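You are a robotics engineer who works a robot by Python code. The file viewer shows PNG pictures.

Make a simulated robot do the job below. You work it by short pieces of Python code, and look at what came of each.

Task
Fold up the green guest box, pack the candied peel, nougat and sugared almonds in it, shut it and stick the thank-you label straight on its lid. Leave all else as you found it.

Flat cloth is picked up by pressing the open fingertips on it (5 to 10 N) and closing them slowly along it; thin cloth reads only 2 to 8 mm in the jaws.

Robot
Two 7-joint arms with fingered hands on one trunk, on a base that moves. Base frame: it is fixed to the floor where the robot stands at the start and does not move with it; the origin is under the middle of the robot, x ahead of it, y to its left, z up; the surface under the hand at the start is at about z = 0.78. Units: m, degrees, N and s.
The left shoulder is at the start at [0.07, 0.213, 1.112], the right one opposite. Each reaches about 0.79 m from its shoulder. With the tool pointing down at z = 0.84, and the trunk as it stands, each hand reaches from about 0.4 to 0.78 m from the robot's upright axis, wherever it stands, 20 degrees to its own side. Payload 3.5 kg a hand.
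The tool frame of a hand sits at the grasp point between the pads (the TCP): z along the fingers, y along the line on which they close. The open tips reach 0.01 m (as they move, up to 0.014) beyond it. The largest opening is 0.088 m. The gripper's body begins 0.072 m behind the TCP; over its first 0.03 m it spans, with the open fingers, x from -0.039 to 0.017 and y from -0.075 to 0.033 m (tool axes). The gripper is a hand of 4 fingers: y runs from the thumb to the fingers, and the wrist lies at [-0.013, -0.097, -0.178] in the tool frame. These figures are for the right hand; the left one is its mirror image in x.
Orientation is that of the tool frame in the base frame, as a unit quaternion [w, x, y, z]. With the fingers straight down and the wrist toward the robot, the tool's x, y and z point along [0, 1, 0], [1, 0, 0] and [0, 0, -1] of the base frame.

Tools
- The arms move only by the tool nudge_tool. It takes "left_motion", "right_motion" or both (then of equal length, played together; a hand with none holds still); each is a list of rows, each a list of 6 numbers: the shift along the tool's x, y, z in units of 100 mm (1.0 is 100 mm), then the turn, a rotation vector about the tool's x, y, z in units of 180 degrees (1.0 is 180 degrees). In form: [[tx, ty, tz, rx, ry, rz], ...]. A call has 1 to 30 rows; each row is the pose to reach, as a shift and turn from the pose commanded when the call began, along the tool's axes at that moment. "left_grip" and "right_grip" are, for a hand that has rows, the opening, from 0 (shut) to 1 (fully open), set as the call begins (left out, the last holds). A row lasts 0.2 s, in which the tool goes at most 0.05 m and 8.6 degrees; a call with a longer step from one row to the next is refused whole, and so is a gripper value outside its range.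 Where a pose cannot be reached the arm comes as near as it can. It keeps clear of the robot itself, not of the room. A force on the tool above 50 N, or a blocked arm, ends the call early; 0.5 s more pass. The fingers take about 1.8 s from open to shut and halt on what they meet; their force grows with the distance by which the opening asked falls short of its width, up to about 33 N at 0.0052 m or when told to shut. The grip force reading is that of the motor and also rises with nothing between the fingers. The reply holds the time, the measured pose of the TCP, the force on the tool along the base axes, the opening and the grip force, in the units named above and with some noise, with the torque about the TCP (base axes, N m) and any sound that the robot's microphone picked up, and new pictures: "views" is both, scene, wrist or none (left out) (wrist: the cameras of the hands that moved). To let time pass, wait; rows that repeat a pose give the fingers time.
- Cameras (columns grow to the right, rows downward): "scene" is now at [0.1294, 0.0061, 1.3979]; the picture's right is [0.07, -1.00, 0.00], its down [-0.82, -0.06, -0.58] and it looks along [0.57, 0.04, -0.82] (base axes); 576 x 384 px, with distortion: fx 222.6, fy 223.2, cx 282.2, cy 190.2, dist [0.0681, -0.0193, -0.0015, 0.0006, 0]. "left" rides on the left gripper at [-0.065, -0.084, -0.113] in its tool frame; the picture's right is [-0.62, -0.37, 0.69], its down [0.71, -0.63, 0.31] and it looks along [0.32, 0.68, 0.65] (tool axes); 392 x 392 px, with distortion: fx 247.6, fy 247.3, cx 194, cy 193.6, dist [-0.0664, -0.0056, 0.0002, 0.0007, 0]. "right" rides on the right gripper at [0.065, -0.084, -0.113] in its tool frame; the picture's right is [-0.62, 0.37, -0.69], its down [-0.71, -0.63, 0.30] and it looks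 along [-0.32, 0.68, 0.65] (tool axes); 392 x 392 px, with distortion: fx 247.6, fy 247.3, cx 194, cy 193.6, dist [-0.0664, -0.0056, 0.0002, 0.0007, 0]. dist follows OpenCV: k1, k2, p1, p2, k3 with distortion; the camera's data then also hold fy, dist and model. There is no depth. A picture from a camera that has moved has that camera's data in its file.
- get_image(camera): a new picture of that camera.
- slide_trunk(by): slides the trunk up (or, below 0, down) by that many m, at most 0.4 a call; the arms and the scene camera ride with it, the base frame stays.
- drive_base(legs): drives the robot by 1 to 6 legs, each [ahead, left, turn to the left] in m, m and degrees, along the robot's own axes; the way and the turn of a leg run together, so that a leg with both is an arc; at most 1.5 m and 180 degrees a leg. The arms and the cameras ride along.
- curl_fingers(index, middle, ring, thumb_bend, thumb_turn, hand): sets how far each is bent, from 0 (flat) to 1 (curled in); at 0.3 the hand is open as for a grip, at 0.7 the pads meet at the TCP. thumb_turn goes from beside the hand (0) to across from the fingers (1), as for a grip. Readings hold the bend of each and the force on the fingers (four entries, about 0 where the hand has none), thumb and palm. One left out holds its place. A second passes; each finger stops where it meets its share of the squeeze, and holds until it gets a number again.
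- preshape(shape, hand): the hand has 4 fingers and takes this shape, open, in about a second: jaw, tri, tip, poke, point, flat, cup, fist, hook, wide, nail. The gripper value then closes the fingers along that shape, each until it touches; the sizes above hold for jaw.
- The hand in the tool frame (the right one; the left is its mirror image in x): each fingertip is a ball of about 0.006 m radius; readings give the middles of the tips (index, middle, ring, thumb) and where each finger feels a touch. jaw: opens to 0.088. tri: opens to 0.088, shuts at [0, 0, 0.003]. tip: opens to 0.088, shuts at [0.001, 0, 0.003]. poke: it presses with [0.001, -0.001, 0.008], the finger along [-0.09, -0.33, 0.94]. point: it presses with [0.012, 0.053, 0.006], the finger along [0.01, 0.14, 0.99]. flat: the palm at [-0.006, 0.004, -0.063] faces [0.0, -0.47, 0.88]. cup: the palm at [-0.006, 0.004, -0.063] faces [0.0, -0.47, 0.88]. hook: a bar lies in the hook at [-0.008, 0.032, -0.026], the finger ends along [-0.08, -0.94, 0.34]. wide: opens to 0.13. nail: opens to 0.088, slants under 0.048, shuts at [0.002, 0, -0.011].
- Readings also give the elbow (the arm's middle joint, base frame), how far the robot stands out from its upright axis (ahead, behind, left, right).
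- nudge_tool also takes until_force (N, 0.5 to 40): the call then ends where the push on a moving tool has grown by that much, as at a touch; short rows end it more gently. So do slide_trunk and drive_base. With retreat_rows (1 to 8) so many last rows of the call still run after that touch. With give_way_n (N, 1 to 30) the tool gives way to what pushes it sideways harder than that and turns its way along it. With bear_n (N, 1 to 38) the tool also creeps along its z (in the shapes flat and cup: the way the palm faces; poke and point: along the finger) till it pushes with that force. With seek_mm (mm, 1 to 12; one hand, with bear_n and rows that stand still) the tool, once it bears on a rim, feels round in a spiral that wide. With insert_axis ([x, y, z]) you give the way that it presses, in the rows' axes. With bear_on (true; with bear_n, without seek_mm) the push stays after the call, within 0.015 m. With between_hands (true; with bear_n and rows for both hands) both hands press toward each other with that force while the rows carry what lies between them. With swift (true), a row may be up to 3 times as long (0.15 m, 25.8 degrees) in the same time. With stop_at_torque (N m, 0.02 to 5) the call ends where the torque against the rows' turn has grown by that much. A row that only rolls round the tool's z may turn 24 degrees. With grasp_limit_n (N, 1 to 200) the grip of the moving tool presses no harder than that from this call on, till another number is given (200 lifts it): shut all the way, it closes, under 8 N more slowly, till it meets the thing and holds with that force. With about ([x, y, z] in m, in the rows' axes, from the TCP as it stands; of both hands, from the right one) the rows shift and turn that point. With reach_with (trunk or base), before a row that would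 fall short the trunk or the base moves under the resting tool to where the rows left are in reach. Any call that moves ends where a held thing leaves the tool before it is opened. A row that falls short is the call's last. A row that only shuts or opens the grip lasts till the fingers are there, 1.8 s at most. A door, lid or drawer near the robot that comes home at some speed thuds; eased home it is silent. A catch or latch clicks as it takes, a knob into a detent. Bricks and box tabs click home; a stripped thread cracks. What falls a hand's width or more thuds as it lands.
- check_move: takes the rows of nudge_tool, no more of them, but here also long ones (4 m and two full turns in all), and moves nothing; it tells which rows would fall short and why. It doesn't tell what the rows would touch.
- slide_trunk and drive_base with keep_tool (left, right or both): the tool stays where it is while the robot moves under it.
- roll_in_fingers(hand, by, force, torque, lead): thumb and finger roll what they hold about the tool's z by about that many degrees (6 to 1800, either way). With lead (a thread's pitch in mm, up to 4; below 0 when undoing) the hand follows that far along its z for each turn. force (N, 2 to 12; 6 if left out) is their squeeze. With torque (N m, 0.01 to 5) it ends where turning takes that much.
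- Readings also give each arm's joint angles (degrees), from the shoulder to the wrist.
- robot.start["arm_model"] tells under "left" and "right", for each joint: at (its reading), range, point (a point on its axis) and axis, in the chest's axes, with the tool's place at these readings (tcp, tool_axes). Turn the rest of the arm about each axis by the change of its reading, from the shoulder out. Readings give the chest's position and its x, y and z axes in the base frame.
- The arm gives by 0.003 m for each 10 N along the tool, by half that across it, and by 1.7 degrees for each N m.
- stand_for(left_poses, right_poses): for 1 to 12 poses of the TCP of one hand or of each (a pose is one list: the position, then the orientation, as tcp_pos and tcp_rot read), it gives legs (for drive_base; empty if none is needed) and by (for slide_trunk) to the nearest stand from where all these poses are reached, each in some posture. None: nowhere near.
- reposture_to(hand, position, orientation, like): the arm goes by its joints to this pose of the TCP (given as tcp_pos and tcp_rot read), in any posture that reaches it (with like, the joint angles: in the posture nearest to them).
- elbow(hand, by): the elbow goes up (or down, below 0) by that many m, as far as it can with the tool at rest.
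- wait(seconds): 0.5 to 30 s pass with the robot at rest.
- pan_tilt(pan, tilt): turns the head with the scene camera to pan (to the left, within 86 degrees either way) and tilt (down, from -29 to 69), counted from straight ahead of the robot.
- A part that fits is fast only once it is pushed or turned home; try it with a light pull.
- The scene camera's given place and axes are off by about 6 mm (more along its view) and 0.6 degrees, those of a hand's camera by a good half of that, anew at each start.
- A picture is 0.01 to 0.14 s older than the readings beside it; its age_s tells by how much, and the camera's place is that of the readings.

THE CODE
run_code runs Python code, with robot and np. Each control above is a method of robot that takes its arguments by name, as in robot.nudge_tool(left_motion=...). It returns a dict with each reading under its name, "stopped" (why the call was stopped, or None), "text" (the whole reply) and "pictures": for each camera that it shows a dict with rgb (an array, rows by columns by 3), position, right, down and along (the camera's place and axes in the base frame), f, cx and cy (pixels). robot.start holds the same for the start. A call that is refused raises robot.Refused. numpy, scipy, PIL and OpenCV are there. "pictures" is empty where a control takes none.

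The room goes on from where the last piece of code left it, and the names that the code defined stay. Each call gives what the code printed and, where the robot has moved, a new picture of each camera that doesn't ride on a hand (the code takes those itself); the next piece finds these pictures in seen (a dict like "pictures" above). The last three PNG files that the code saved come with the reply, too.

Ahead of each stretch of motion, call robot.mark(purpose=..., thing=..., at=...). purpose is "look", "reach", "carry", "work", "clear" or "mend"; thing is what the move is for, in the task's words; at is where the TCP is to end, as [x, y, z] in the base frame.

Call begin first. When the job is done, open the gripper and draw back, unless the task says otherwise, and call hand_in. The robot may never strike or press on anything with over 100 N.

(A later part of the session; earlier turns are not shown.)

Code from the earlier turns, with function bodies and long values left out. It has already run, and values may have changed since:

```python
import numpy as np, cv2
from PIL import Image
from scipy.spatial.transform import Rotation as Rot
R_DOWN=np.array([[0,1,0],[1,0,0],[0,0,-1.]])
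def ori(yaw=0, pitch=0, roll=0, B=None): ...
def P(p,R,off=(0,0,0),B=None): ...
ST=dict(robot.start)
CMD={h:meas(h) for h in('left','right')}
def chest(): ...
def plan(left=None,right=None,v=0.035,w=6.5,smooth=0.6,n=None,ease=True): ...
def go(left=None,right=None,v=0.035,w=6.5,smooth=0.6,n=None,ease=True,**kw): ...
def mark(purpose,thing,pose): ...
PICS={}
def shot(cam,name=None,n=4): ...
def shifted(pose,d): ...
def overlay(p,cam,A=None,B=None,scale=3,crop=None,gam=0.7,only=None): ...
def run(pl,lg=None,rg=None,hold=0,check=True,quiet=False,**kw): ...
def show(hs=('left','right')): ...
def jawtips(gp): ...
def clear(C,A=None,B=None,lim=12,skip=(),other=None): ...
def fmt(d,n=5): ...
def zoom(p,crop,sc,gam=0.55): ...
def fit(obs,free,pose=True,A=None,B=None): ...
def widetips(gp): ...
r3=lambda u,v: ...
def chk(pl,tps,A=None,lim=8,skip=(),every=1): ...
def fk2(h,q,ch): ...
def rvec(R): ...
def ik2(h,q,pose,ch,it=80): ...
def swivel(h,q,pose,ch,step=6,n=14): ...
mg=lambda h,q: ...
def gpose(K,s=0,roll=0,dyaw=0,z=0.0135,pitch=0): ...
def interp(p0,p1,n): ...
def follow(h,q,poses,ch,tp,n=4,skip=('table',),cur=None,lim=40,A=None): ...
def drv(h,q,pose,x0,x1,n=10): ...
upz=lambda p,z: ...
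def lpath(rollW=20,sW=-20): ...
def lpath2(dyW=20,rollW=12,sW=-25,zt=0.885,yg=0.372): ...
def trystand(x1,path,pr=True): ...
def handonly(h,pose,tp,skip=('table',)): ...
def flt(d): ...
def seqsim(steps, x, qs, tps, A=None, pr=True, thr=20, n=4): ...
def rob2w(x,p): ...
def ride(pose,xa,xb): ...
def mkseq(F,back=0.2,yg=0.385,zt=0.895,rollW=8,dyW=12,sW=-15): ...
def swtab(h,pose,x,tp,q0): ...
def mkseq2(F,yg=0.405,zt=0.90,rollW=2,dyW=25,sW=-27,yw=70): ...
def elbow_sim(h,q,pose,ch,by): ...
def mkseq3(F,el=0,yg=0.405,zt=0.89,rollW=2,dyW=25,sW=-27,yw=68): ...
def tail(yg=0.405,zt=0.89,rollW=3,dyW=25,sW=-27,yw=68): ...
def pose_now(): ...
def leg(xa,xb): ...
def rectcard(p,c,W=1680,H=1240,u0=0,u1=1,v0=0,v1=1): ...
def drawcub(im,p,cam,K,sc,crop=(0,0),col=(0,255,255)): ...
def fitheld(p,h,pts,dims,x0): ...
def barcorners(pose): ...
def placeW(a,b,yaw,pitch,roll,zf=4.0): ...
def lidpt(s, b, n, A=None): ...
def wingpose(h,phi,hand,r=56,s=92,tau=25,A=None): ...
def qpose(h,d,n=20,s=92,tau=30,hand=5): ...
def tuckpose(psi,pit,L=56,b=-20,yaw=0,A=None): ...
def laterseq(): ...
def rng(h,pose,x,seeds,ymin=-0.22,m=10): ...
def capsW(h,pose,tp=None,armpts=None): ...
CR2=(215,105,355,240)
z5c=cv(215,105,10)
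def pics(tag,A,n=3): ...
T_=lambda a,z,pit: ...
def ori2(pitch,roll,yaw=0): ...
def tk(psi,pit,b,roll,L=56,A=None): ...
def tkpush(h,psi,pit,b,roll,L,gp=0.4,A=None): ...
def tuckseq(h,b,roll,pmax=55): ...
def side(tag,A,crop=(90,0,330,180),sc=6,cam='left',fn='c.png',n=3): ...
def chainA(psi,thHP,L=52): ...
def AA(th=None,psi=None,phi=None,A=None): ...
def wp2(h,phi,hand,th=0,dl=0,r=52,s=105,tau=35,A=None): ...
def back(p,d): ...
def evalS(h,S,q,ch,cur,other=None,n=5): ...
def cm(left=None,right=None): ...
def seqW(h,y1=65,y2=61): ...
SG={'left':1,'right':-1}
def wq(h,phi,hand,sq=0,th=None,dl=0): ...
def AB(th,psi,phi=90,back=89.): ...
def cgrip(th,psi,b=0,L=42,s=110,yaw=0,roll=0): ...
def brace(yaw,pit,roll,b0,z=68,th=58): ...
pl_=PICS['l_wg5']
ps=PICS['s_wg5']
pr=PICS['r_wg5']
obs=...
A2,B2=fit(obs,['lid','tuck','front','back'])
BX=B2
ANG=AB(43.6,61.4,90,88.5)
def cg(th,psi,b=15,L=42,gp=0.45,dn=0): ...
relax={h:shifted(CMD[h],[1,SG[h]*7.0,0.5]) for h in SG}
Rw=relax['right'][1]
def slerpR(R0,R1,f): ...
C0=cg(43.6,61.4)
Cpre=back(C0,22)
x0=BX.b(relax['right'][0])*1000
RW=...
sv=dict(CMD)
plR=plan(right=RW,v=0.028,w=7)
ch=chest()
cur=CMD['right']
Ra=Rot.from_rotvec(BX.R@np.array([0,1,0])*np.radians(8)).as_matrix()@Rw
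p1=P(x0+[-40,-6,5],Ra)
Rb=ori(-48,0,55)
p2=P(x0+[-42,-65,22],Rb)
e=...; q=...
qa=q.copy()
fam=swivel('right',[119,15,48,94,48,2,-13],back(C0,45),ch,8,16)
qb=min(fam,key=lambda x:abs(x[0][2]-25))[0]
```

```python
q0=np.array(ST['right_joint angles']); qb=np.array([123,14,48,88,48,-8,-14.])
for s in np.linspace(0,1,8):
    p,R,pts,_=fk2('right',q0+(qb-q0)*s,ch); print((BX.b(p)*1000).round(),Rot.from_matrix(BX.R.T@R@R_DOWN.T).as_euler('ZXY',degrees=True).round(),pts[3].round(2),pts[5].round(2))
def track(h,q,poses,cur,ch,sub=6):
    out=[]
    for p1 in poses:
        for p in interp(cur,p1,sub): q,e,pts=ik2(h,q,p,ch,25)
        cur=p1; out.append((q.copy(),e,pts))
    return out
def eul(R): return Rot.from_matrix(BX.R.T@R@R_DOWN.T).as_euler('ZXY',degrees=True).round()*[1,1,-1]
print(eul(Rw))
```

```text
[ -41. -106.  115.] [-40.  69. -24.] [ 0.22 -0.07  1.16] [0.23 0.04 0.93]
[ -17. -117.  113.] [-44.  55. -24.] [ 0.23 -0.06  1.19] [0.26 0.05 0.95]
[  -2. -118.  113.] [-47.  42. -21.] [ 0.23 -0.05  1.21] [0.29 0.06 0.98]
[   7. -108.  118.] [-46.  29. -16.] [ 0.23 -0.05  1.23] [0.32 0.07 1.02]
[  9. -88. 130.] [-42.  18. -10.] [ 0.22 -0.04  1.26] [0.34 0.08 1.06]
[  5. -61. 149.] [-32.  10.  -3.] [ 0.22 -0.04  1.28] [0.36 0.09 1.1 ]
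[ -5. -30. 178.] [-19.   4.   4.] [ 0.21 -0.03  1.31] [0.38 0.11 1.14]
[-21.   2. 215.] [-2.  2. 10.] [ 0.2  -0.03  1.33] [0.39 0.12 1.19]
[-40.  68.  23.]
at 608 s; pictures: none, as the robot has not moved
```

```python
RW=[P(x0+[-36,-6,4],ori(-41,23,65)),P(x0+[-38,-50,16],ori(-43,22,55)),P([-55,-170,170],ori(-44,18,40)),P([-40,-140,215],ori(-40,11,24)),P([-28,-65,232],ori(-22,0,10)),back(C0,38),Cpre]
sv=dict(CMD); CMD.update(relax)
plR=plan(right=RW,v=0.028,w=7); print(len(plR['right']))
CMD.update(sv)
tr=track('right',q0,[relax['right']]+plR['right'],CMD['right'],ch)
CL=capsW('left',relax['left'],jawtips(0),fk2('left',np.array(ST['left_joint angles']),ch)[2])
for i,(q,e,pts) in enumerate(tr[1:]):
    print(i,q.round().astype(int),round(e,4),round(pts[3:6,1].min(),2),fmt(clear(capsW('right',plR['right'][i],widetips(.2 if i<9 else .45),pts),ANG,None,18,(),CL),4))
cm([relax['left']]*(1+len(plR['right'])),[relax['right']]+plR['right'])
```

```text
18
0 [ 90  23  38 107  70  93 100] 0.0001 -0.08 wingR/idx3:10 wingR/th3:11 wingR/th2:12 wingR/mid3:15
1 [ 89  30  43 113  71  95  93] 0.0001 -0.11 
2 [ 94  31  39 116  73  90  92] 0.0001 -0.11 
3 [104  23  27 119  73  80  99] 0.0001 -0.08 
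4 [117   5   8 122  49  66  95] 0.0002 -0.01 
5 [125   0   3 123  33  56  80] 0.0002 -0.0 
6 [132  -1   1 123  24  46  68] 0.0002 0.0 
7 [137  -2   1 122  20  36  59] 0.0001 0.01 
8 [141  -3   2 119  17  27  52] 0.0001 0.02 
9 [142  -4   3 117  14  21  45] 0.0001 0.03 
10 [143  -4   4 114  11  14  39] 0.0 0.04 
11 [144  -5   5 111   9   7  33] 0.0 0.05 
12 [144  -6   6 107   8   1  29] 0.0 0.06 
13 [143  -8   7 104   6  -4  24] 0.0 0.07 
14 [141  -9   8 100   5  -9  20] 0.0 0.08 
15 [139 -11   9  96   5 -14  16] 0.0 0.09 
16 [137 -12  10  92   4 -19  12] 0.0 0.09 
17 [136 -13  10  92   4 -17  12] 0.0 0.09 lid/mid3:17 lid/idx3:17
every row is in reach
at 608 s; pictures: scene
```

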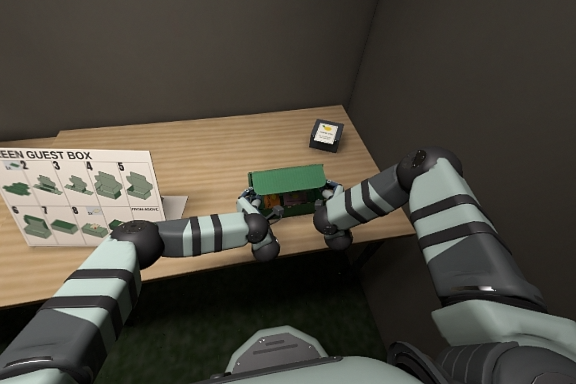

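```python
print([fmt(clear(capsW('right',plR['right'][i],widetips(.45)),ANG,None,14,(),CL),2) for i in range(0,18)])
mark('work','green guest box: let the wings rest on the walls',relax['right'])
r=go([relax['left']],[relax['right']],n=3,grasp_limit_n=5.5)
assert not r['stopped']
mark('clear','green guest box: right wing',plR['right'][4])
r=run({'right':plR['right'][:5]},rg=0.45)
show(['left'])
pics('wg6',ANG); print(ST['left_ft_torque'])
```

```text
['', '', '', '', '', '', '', '', '', '', '', '', '', '', '', '', '', '']
t 609.0 stopped: None
  !! ['stops so far: 1']
  left tcp [-34.2 107.4 115. ] err [0.9 2.5 1. ] F [-1.4  2.3 -0.1] mF None w 0.0034 ff [6.4, 0.1, 0.0, 0.0, 4.3, 0.0] q [ 67.   8.  76.  89.  60. 103.  59.] elb [0.23 0.46 1.07]
     tips [[-26.1, 111.1, 121.5], [-32.4, 113.1, 106.8], [-39.6, 114.9, 93.6], [-36.6, 100.2, 113.3]] touch [[-24.3, 107.8, 119.9], None, None, [-40.6, 103.0, 114.0]]
  right tcp [ -36.6 -112.5  112.2] err [ 2.2 -1.7  1.2] F [ 1.  -2.9  2.2] mF None w 0.0 ff [7.1, 0.0, 0.1, 0.1, 6.1, 0.0] q [ 91.  19.  33. 104.  65.  90. 101.] elb [ 0.22 -0.06  1.17]
     tips [[-27.7, -115.4, 116.0], [-35.3, -117.8, 103.5], [-38.7, -125.2, 91.8], [-37.0, -106.7, 110.9]] touch [[-27.9, -111.8, 116.2], None, None, [-44.0, -109.6, 114.1]]
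t 610.5 stopped: None
  !! ['stops so far: 1']
  right tcp [ -64.2 -166.7  156.1] err [-1.  -0.1  2.3] F [-0.2  0.3  0.2] mF None w 0.0409 ff [0.1, 0.1, 0.1, 0.0, 0.1, 0.0] q [117.   9.  11. 122.  51.  67.  92.] elb [ 0.22 -0.02  1.3 ]
     tips [[-45.5, -186.7, 163.8], [-51.3, -195.4, 155.0], [-60.4, -202.6, 146.4], [-76.7, -143.0, 148.0]] touch None
t 610.5 stopped: None
  !! ['stops so far: 1']
  left tcp [-33.4 106.  114.7] err [1.7 1.1 0.7] F [-0.3  1.2  1.3] mF None w 0.0022 ff [4.6, 0.0, 0.1, 0.1, 3.4, 0.0] q [ 67.   8.  76.  89.  60. 102.  59.] elb [0.23 0.46 1.07]
     tips [[-28.0, 107.1, 119.3], [-31.6, 111.7, 106.5], [-38.8, 113.5, 93.3], [-35.1, 99.1, 113.9]] touch [[-28.5, 103.6, 118.9], None, None, [-34.7, 101.0, 114.6]]
[-0.03, -0.01, 0.03]
at 611 s; pictures: scene, a.png, b.png, c.png
```

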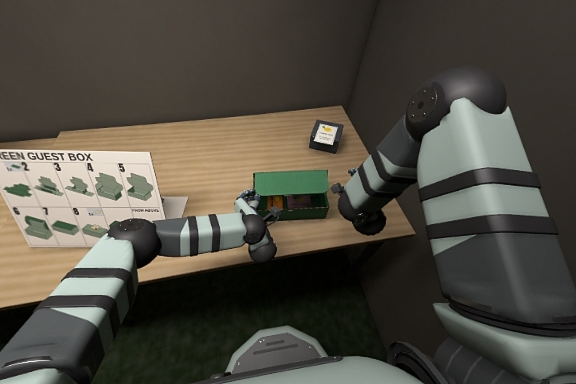

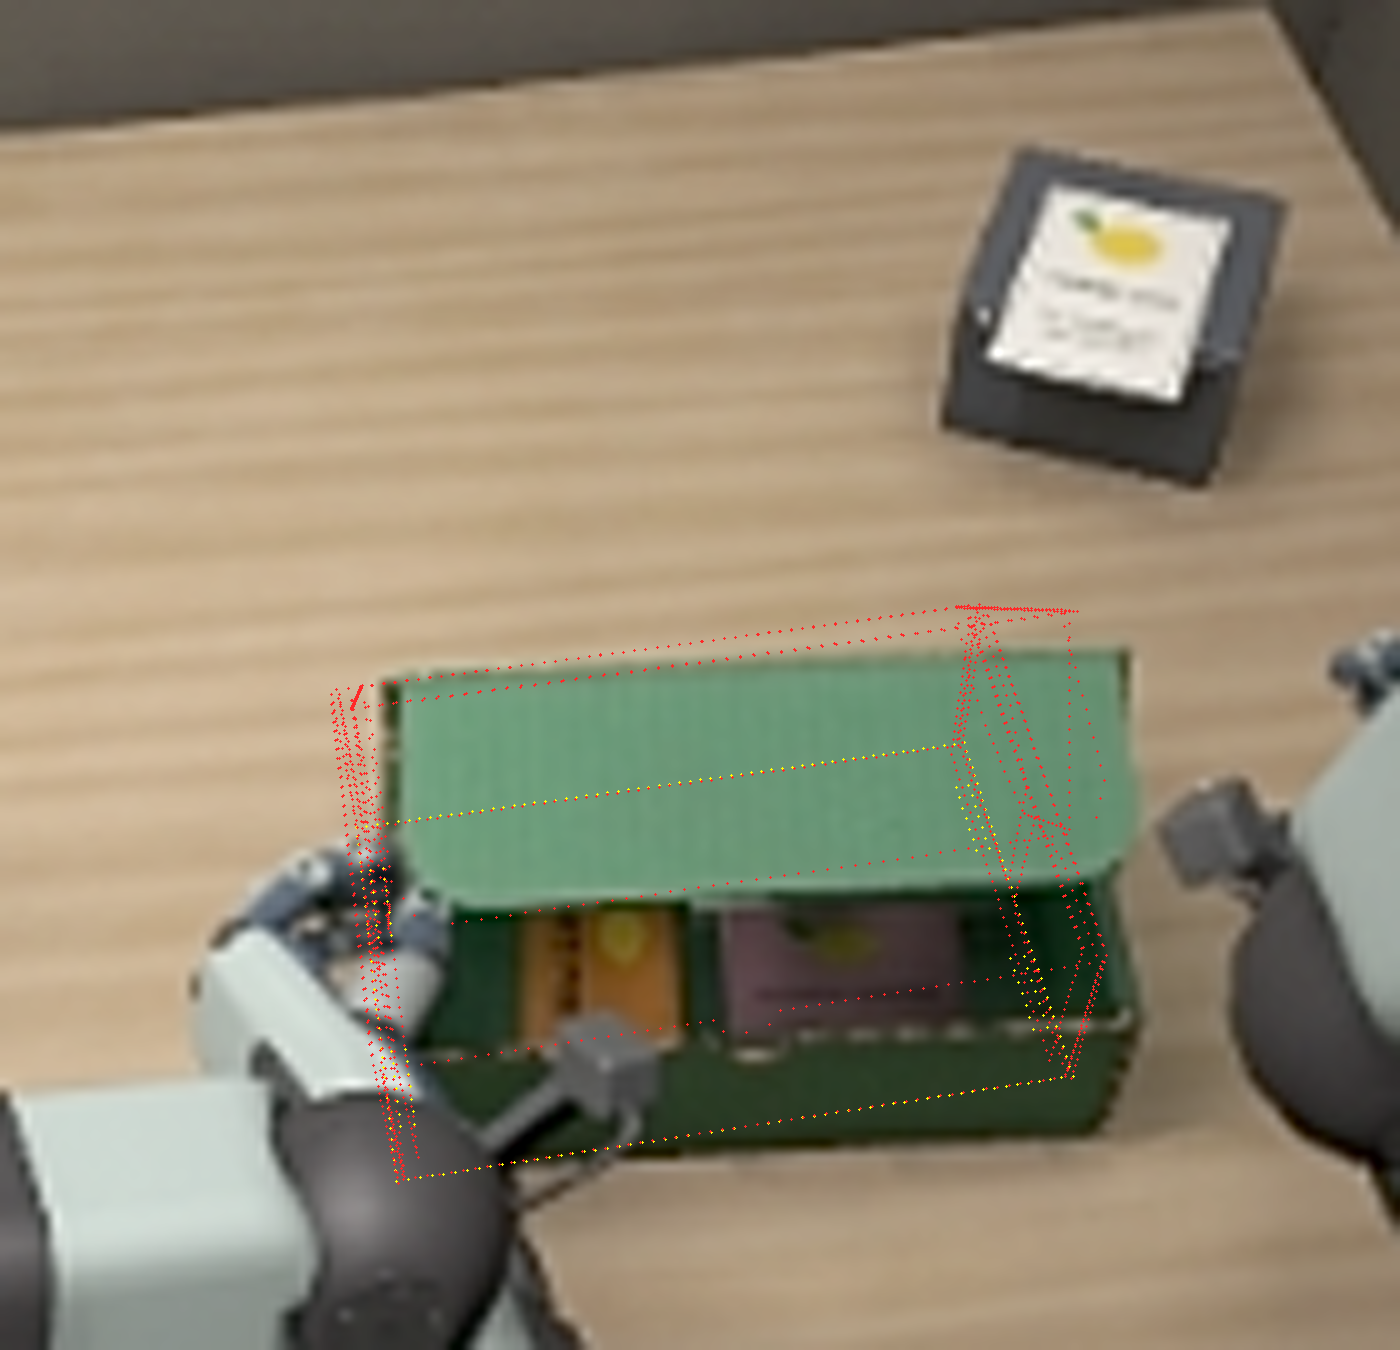

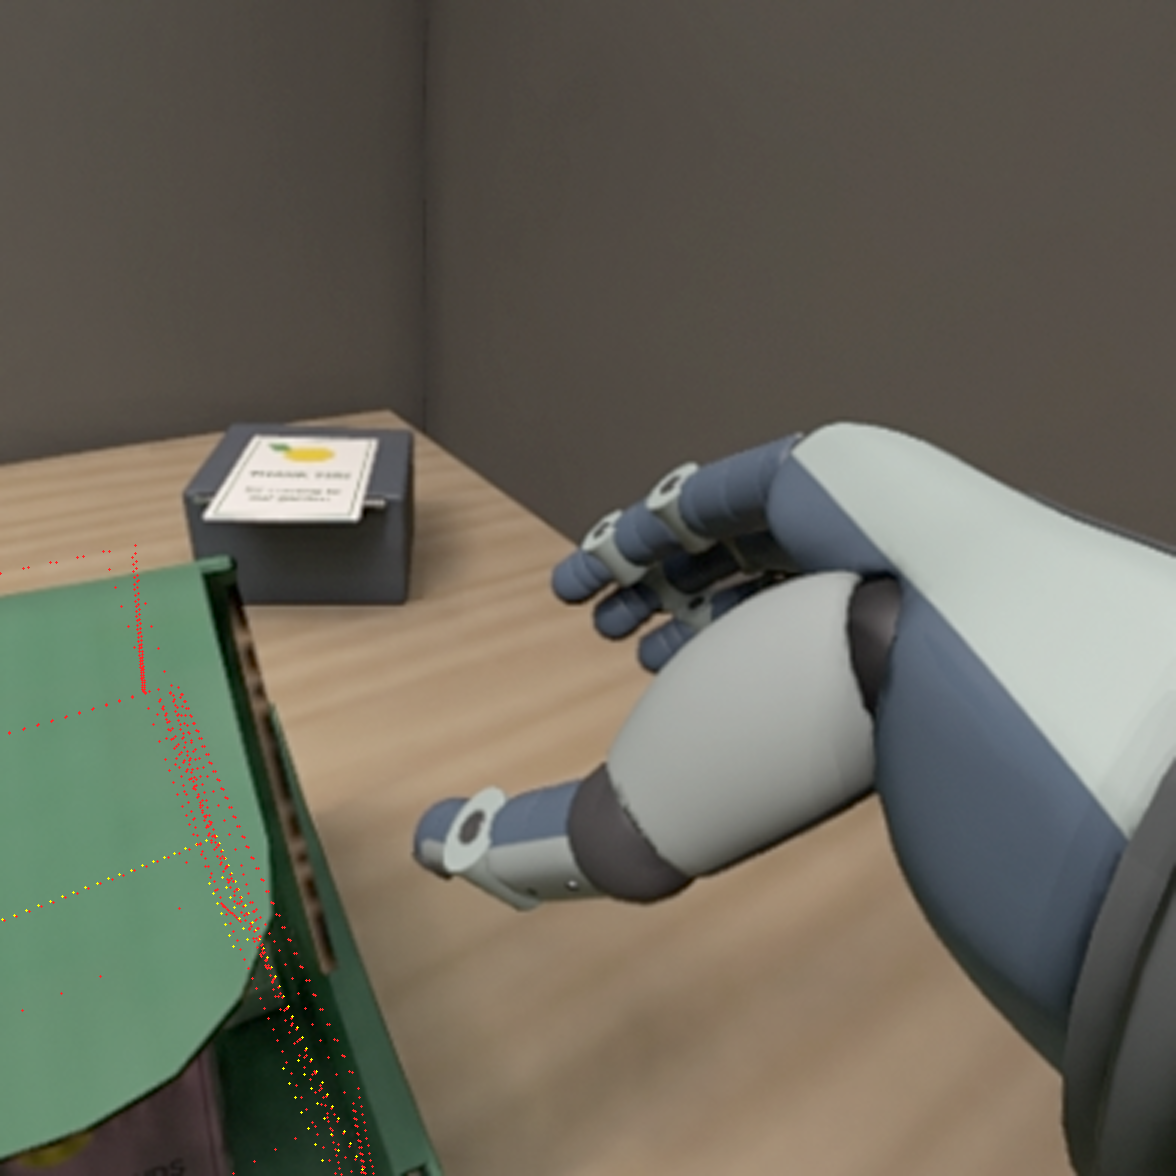

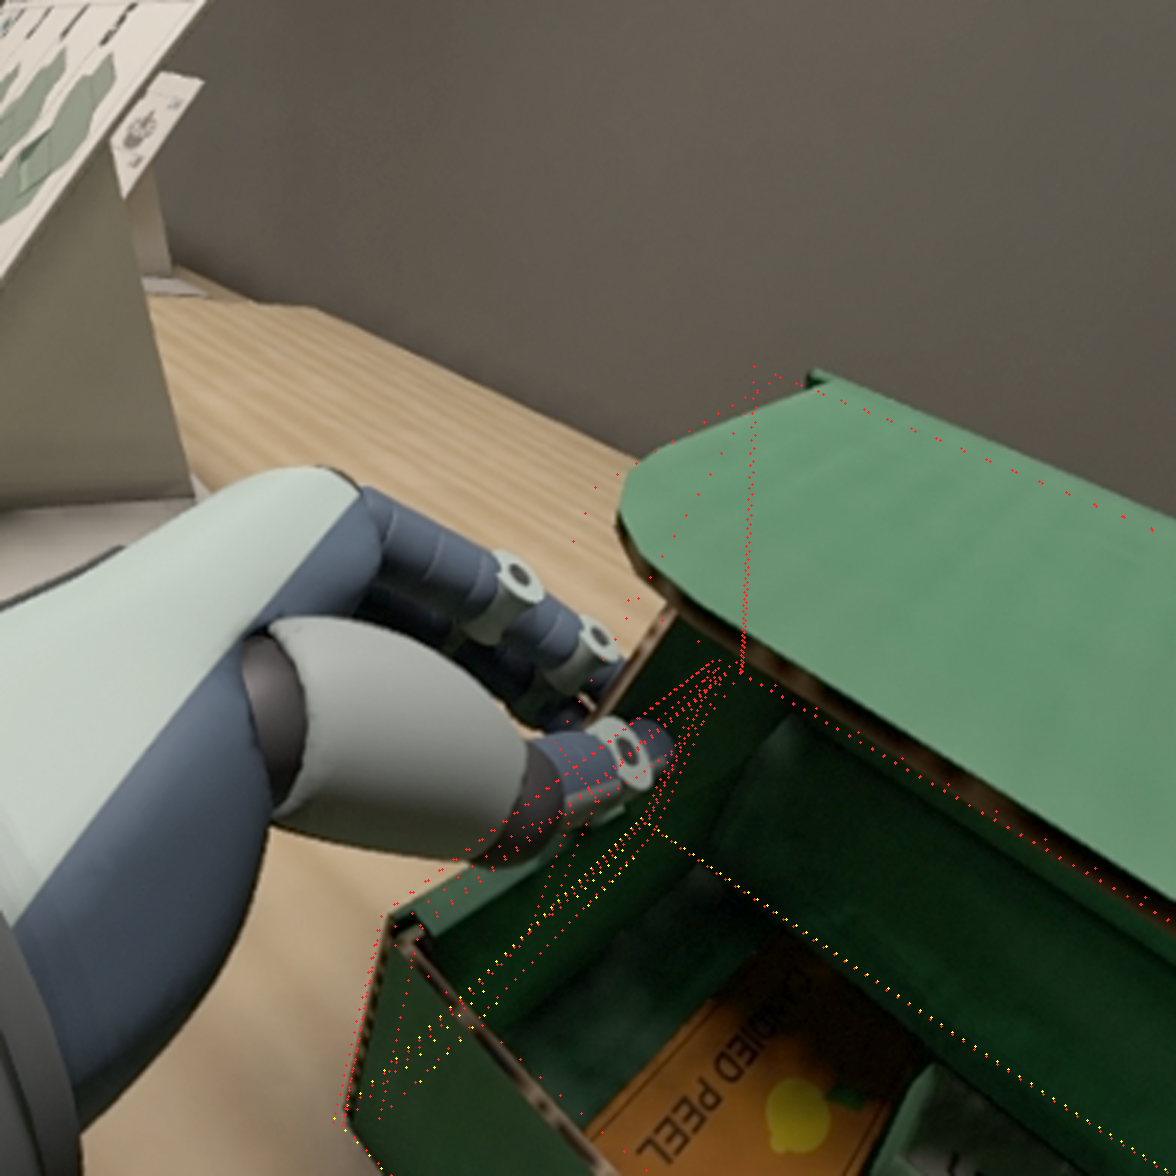

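```python
pl_=PICS['l_wg6']; ps=PICS['s_wg6']; pr=PICS['r_wg6']
obs=[(pl_,'left','lid',(305,109,0),r3(812,370)),(pr,'right','lid',(305,-109,0),r3(233,560)),(pl_,'left','front',(-155,117.5),r3(401,944)),(pl_,'left','base',(-77,118,0),r3(346,1128)),
(ps,'scene','lid',(305,109,0),z5c(384,680)),(ps,'scene','lid',(305,-109,0),z5c(1129,650)),(ps,'scene','base',(-77,-118,0),z5c(1103,1134)),(ps,'scene','front',(-155,-117.5),z5c(1135,1024)),
(pl_,'left','tuck',(371,99,0),r3(620,520)),(pl_,'left','tuck',(360,104,0),r3(627,478)),(pr,'right','tuck',(360,-104,0),r3(271,912)),(pr,'right','wingR',(274,-179,1.5),r3(328,970))]
A2,B2=fit(obs,['lid','tuck','wingR'])
print(B2.o,np.degrees(np.arctan2(B2.R[1,0],B2.R[0,0])))
Image.fromarray(overlay(ps,'scene',A2,B2,10,CR2)).save('a.png')
Image.fromarray(overlay(pr,'right',A2,B2,3)).save('b.png')
```

```text
fit {'lid': 44.2, 'tuck': 62.1, 'wingR': 86.9} dpose [-11.6 -12.   -5.9] res [2.5 5.3 0.6 3.7 1.  0.1 0.8 0.4 3.  4.1 2.  3.1]
[0.45966638 0.12063173 0.78      ] -5.946227700287478
at 611 s; pictures: a.png, b.png
```

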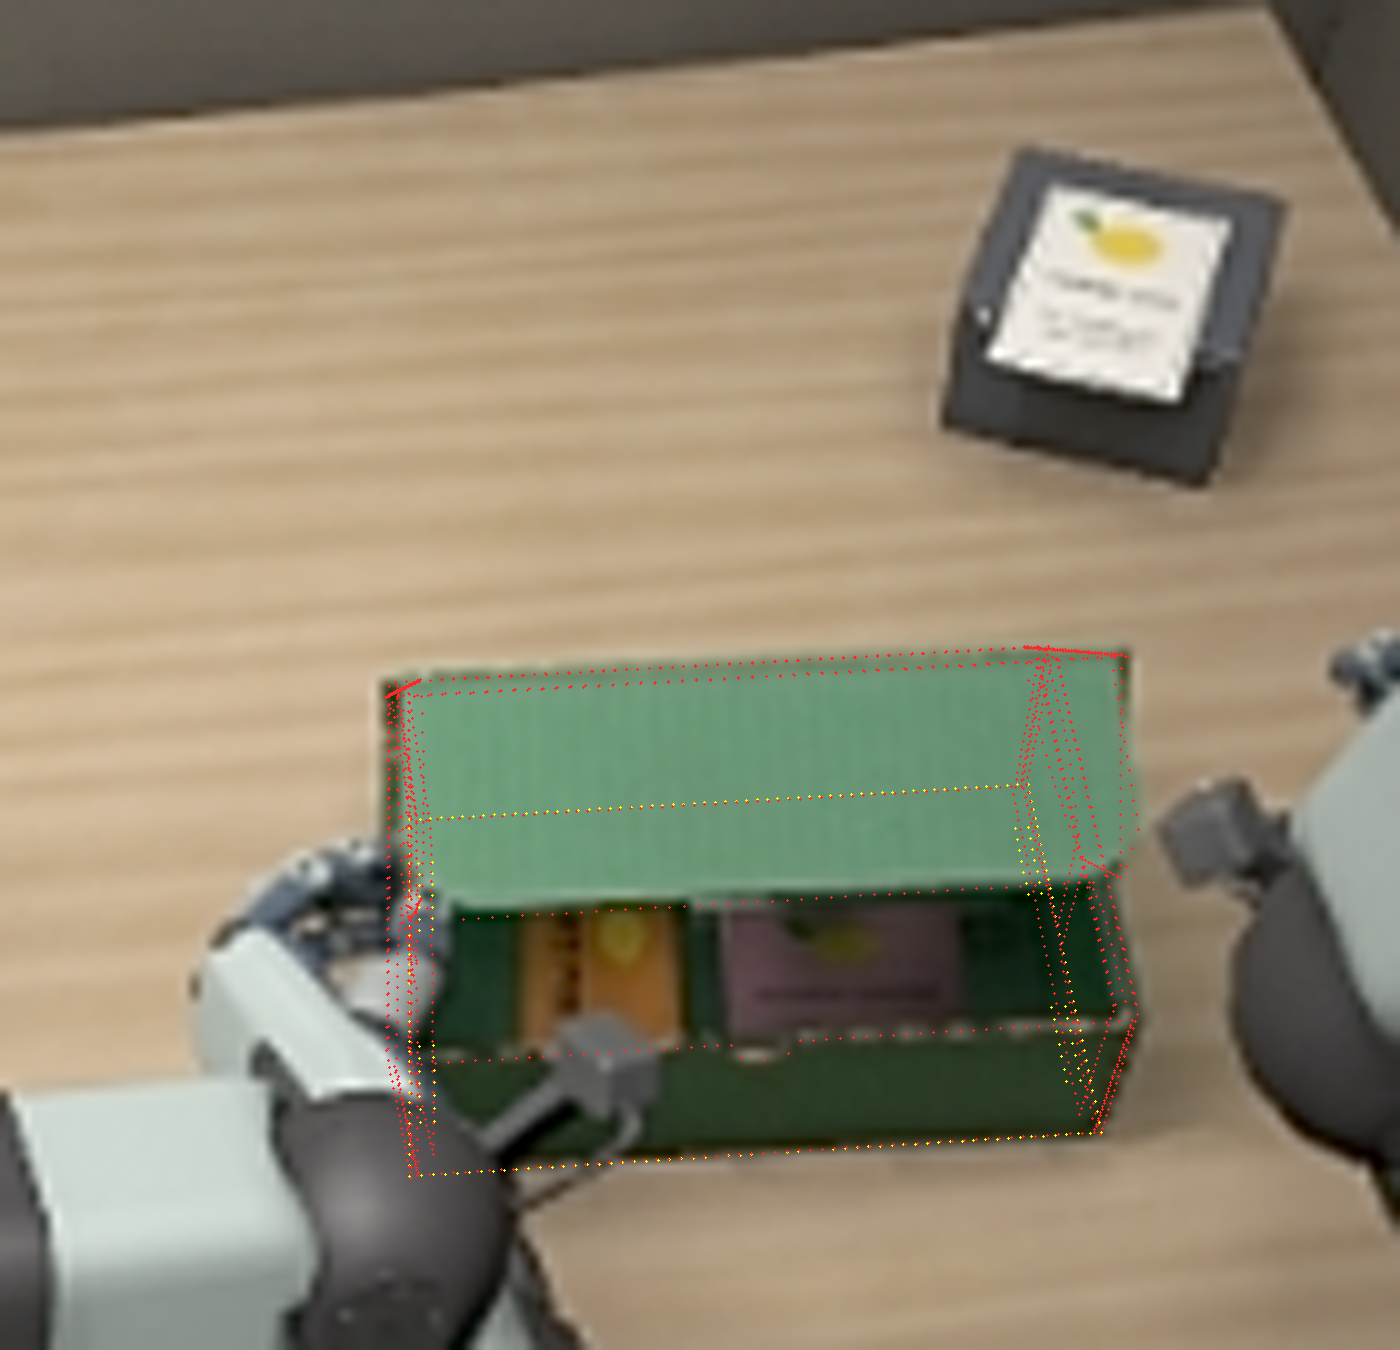

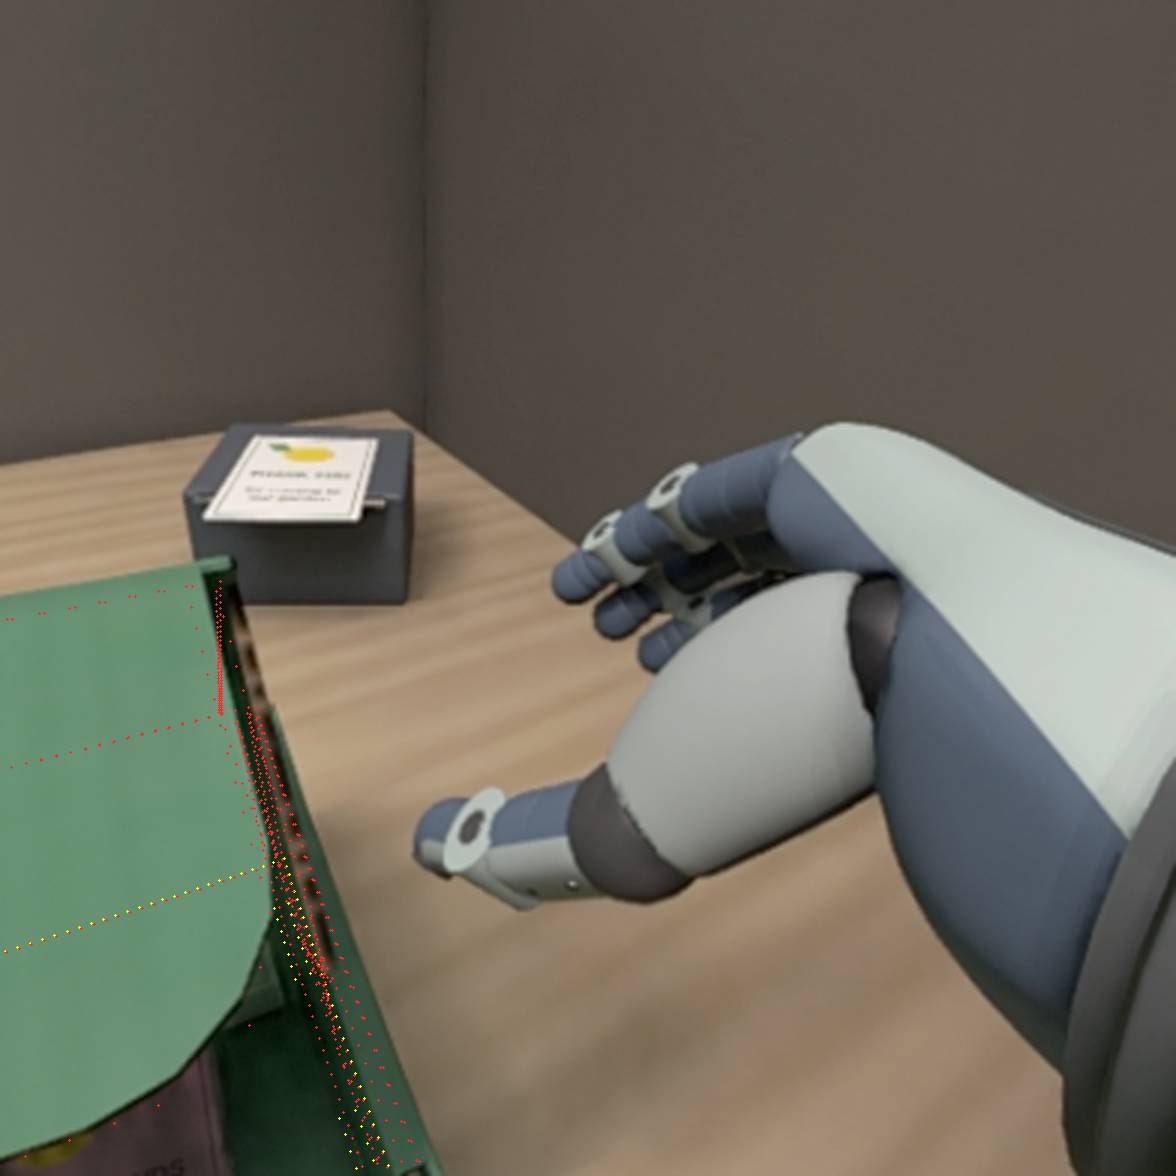

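```python
BX=B2; ANG=AB(42.7,62,88,88.5)
print((BX.b(CMD['right'][0])*1000).round(),eul(CMD['right'][1]),(BX.b(CMD['left'][0])*1000).round(),eul(CMD['left'][1]))
C0=cg(42.7,62); Cpre=back(C0,20)
RW=[P([-30,-152,205],ori(-35,13,28)),P([-22,-75,234],ori(-20,1,11)),back(C0,38),Cpre]
plR=plan(right=RW,v=0.028,w=7); print(len(plR['right']))
ch=chest(); q0=np.array(ST['right_joint angles'])
tr=track('right',q0,plR['right'],CMD['right'],ch)
CL=capsW('left',CMD['left'],jawtips(0),fk2('left',np.array(ST['left_joint angles']),ch)[2])
for i,(q,e,pts) in enumerate(tr):
    print(i,q.round().astype(int),round(e,4),round(pts[3:6,1].min(),2),fmt(clear(capsW('right',plR['right'][i],widetips(.45),pts),ANG,None,22,(),CL),4))
rest=[C0,cg(44,70),cg(58,72),cg(60,90),cg(60,106),cg(70,104)]
cm(None,plR['right']+rest)
```

```text
[ -35. -159.  154.] [-38.  46.  19.] [-35. 114. 114.] [ 44. -68.  23.]
13
0 [121   4   6 123  39  62  84] 0.0001 -0.01 wingR/th3:19
1 [129   1   1 125  26  54  70] 0.0002 -0.0 tuck/th2:21 tuck/th3:21
2 [135   0   0 125  19  44  60] 0.0001 -0.0 tuck/th3:18
3 [139  -1   0 124  16  36  52] 0.0001 0.0 tuck/th3:16
4 [142  -1   1 122  13  28  46] 0.0001 0.02 tuck/th3:18
5 [144  -3   2 119  11  20  40] 0.0001 0.03 
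6 [145  -4   3 116  10  12  35] 0.0001 0.04 
7 [145  -5   5 112   9   4  31] 0.0 0.06 
8 [144  -7   6 108   8  -2  27] 0.0 0.07 
9 [142  -9   7 104   7  -7  24] 0.0 0.08 
10 [140 -11   9  99   7 -14  20] 0.0 0.09 
11 [138 -12  10  95   6 -18  17] 0.0 0.09 
12 [137 -12  10  95   7 -16  17] 0.0 0.1 lid/mid3:16 lid/idx3:16 tuck/th3:18 lid/ring3:18
right hand would fall short: row 18, 19 (row 18: the arm would meet the other arm; short by 0.013 m and 1.0 degrees; the last pose is in reach with the trunk moved by -0.1 m; with reach_with the robot looks for a place from which the rows are in reach)
at 611 s; pictures: scene
```

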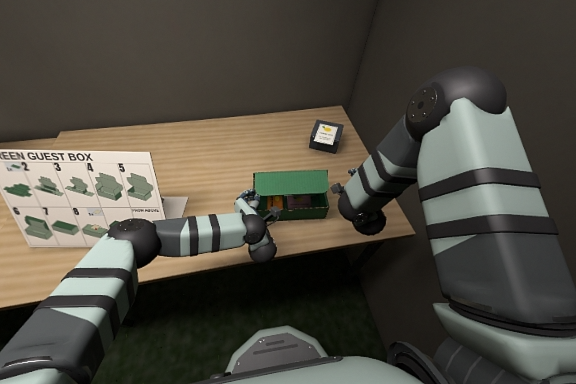

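```python
mark('reach','green guest box: lid and tuck flap',Cpre)
r=run(plR,grasp_limit_n=25)
show(['left'])
pics('cg0',ANG)
```

```text
t 614.3 stopped: None
  !! ['stops so far: 1']
  right tcp [-25.4  14.6 203.2] err [ 0.6 -0.4  1.2] F [0.3 0.3 0.6] mF None w 0.0583 ff [0.0, 0.1, 0.0, 0.0, 0.0, 0.1] q [138. -12.  10.  96.   7. -17.  17.] elb [0.16 0.1  1.38]
     tips [[8.6, 19.0, 193.2], [8.9, 4.6, 193.7], [9.8, -8.8, 195.3], [-61.3, 14.5, 207.5]] touch None
t 614.3 stopped: None
  !! ['stops so far: 1']
  left tcp [-34.  115.  114.7] err [1.4 1.  0.7] F [0.2 0.4 1.3] mF None w 0.0015 ff [4.4, 0.0, 0.0, 0.0, 3.1, 0.0] q [ 67.   8.  77.  90.  60. 103.  59.] elb [0.23 0.47 1.07]
     tips [[-28.7, 116.6, 119.3], [-32.8, 120.8, 106.4], [-40.2, 121.7, 93.3], [-35.0, 107.9, 113.9]] touch [[-28.1, 112.3, 118.7], None, None, [-34.6, 110.3, 114.0]]
at 614 s; pictures: scene, a.png, b.png, c.png
```

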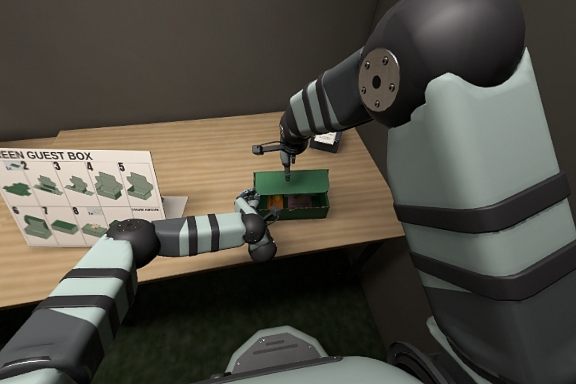

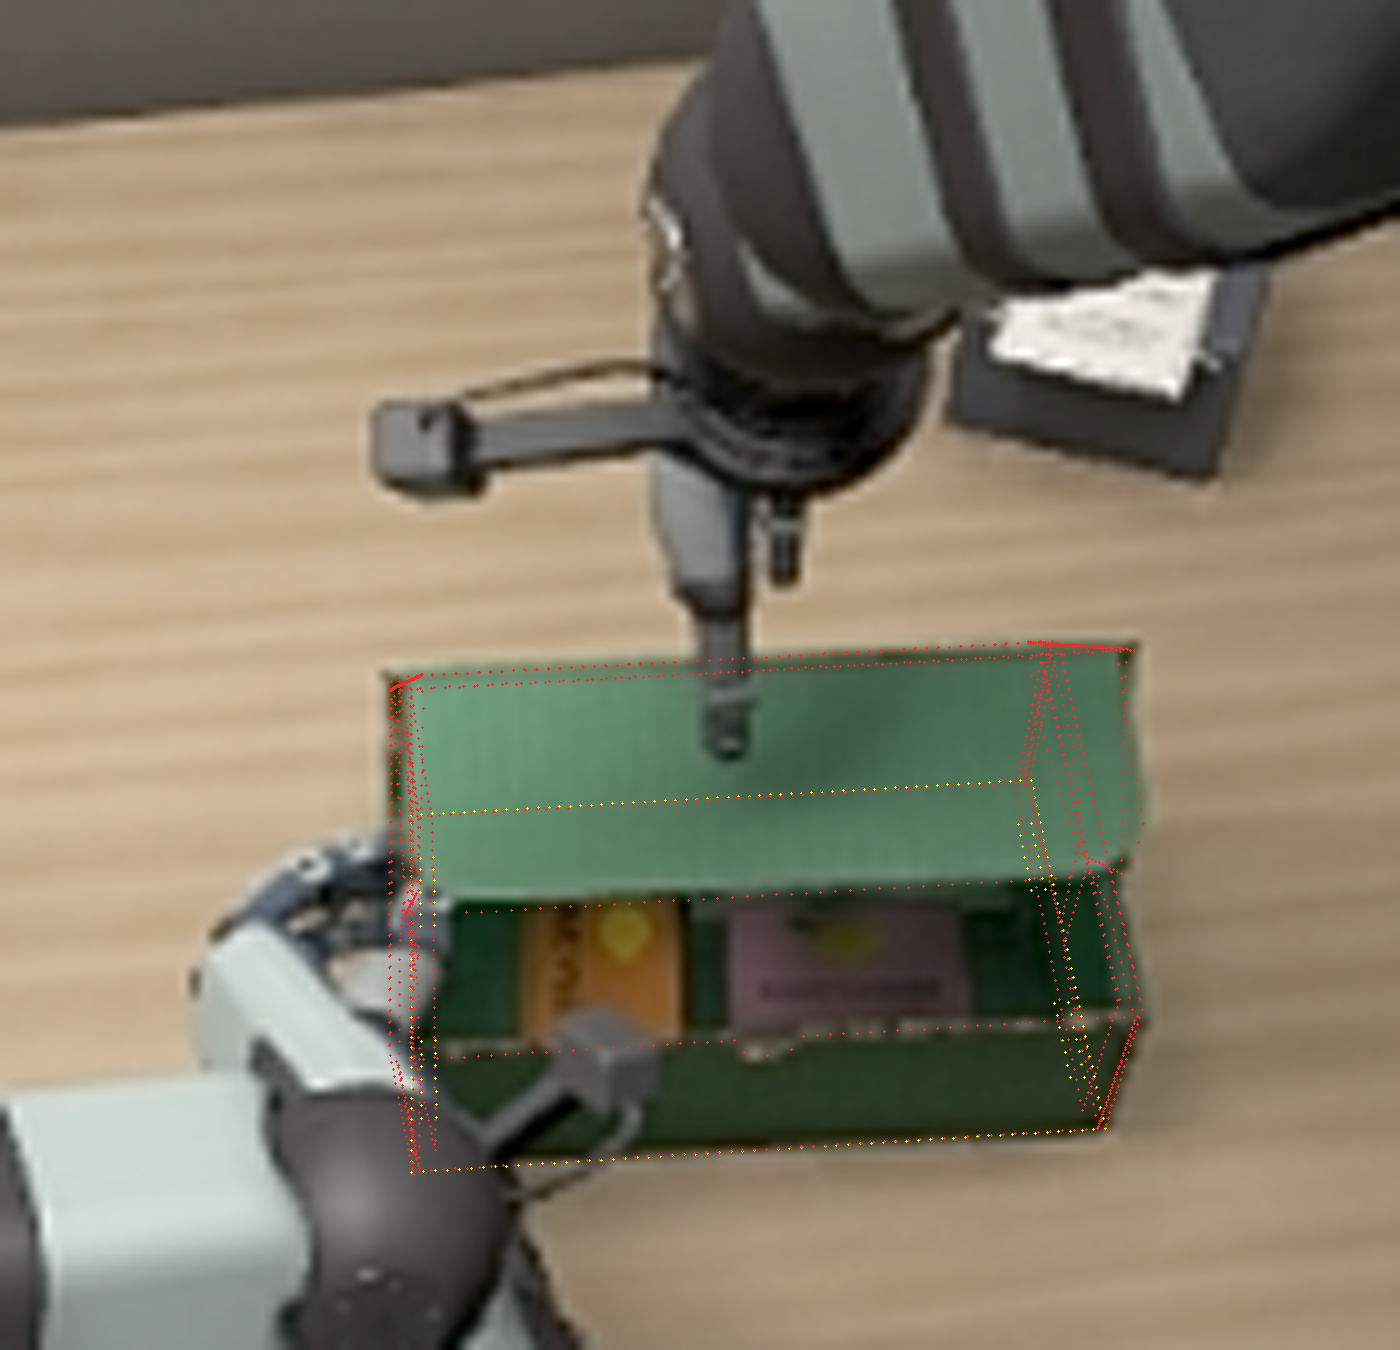

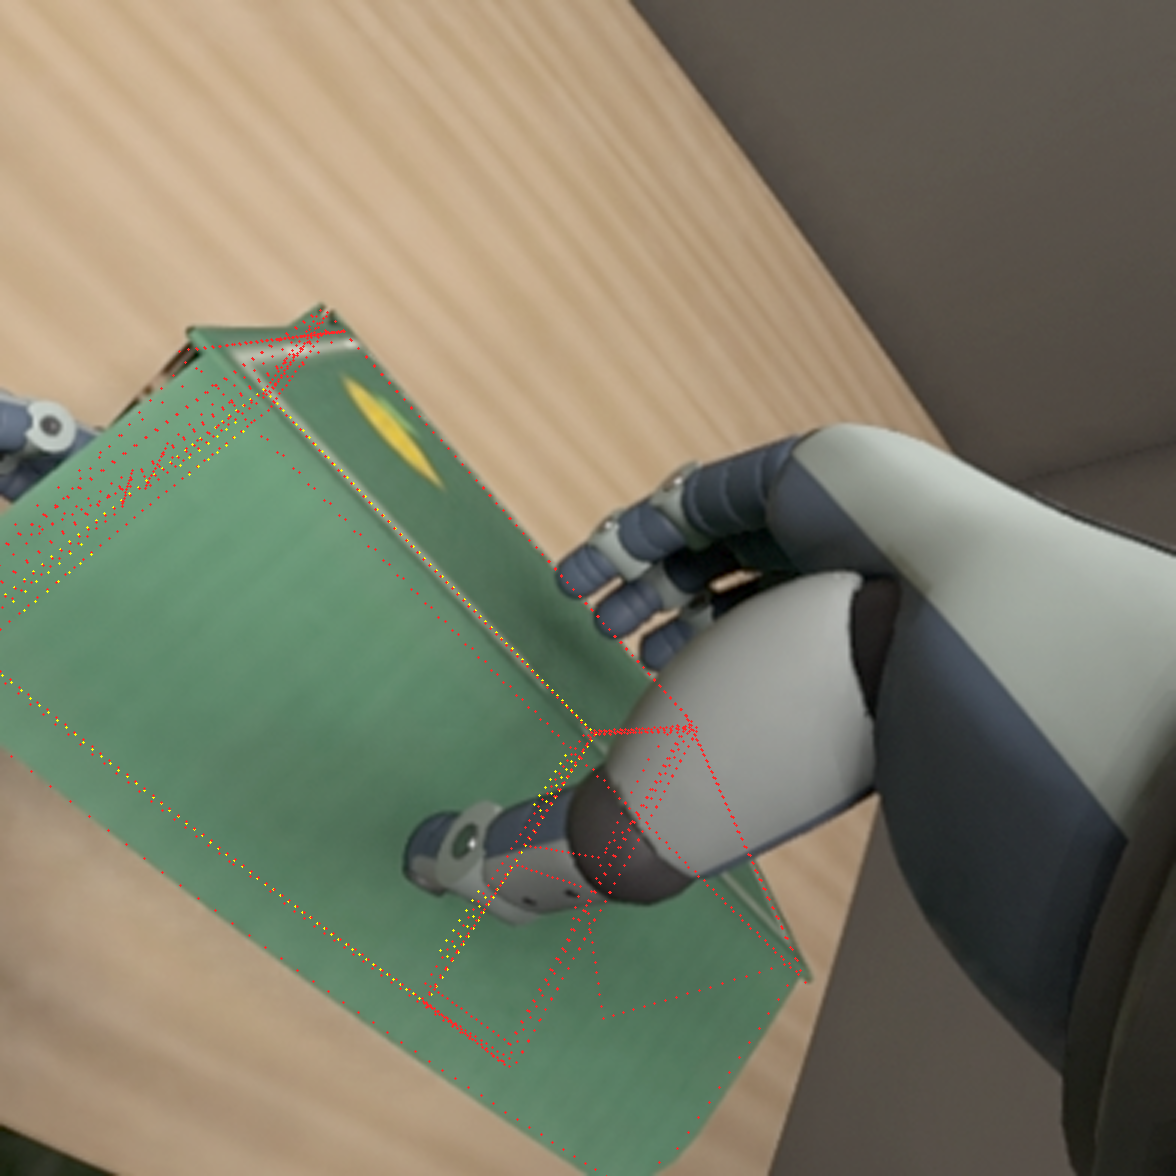

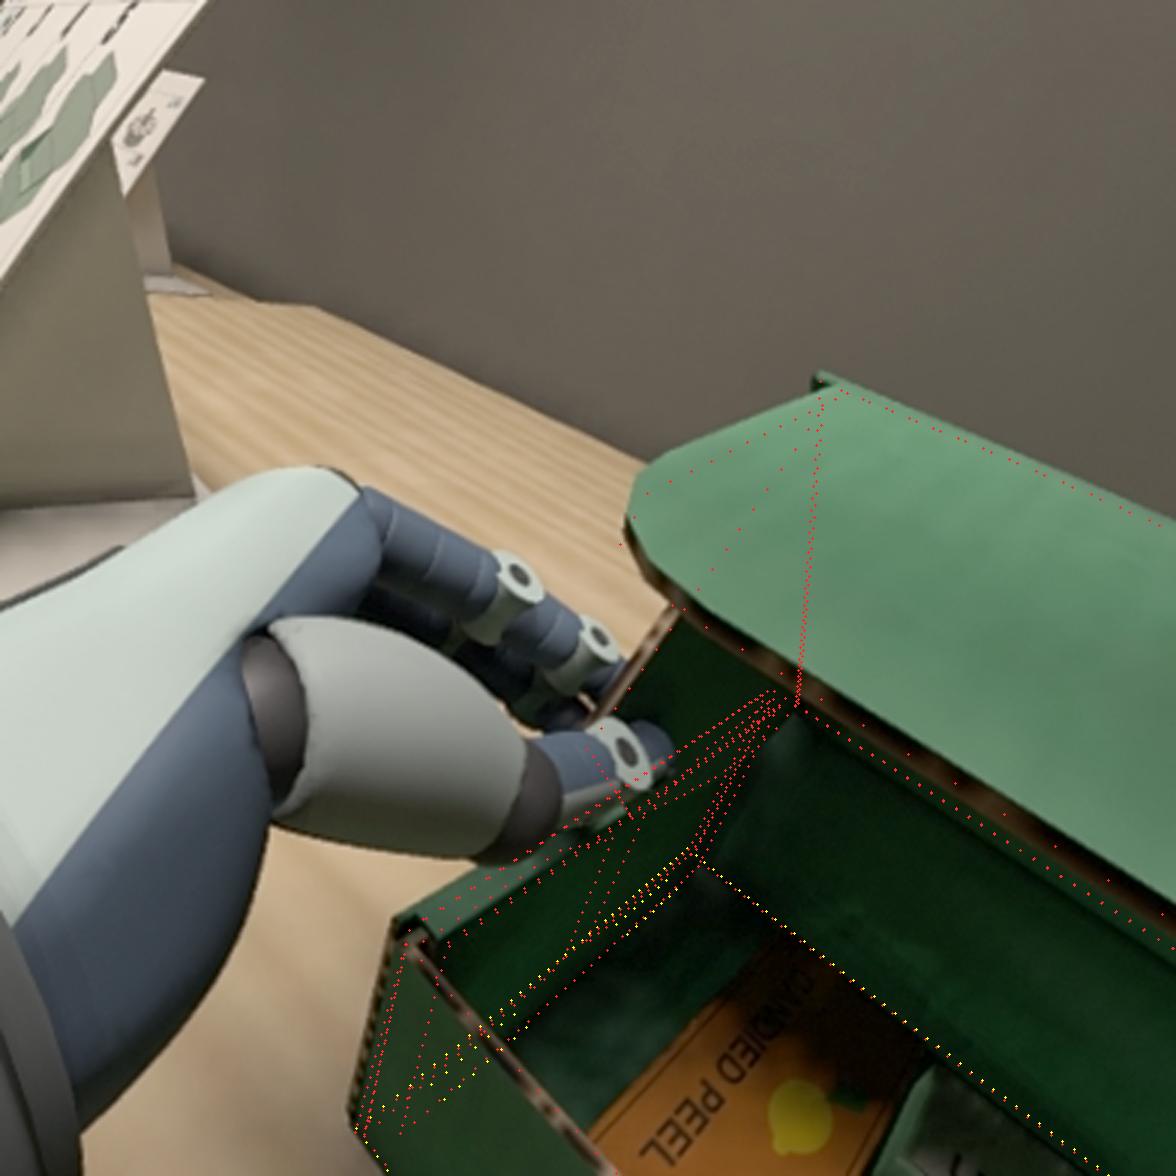

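```python
C1=cg(42.7,67)
mark('reach','green guest box: lid and tuck flap',C1)
r=go(right=[C0,C1],v=0.008,hold=2)
show(['left'])
pics('cg1',AB(43.5,68,88,88.5))
```

```text
t 615.8 stopped: None
  !! ['stops so far: 1']
  right tcp [-27.9  12.8 182.3] err [ 1.5 -2.2  2.3] F [-0.1 -0.9  0.8] mF [-0.39 -0.4   1.03] w 0.0586 ff [0.0, 0.0, 0.1, 0.1, 1.0, 0.0] q [135. -12.  12.  98.   9. -10.  17.] elb [0.17 0.1  1.38]
     tips [[6.4, 17.3, 173.6], [6.7, 2.9, 173.9], [7.5, -10.5, 175.4], [-63.1, 12.8, 185.9]] touch [None, None, None, [-63.2, 13.0, 179.4]]
t 615.8 stopped: None
  !! ['stops so far: 1']
  left tcp [-34.  114.9 114.4] err [1.3 0.9 0.4] F [-0.2  1.7  0.7] mF [-0.41  1.01  0.61] w 0.0015 ff [4.3, 0.1, 0.0, 0.0, 3.2, 0.0] q [ 67.   8.  77.  89.  60. 103.  59.] elb [0.23 0.46 1.07]
     tips [[-28.8, 116.4, 119.0], [-32.9, 120.7, 106.1], [-40.2, 121.6, 93.0], [-35.7, 107.4, 113.2]] touch [[-28.9, 113.3, 118.8], None, None, [-34.8, 110.2, 112.9]]
at 616 s; pictures: scene, a.png, b.png, c.png
```

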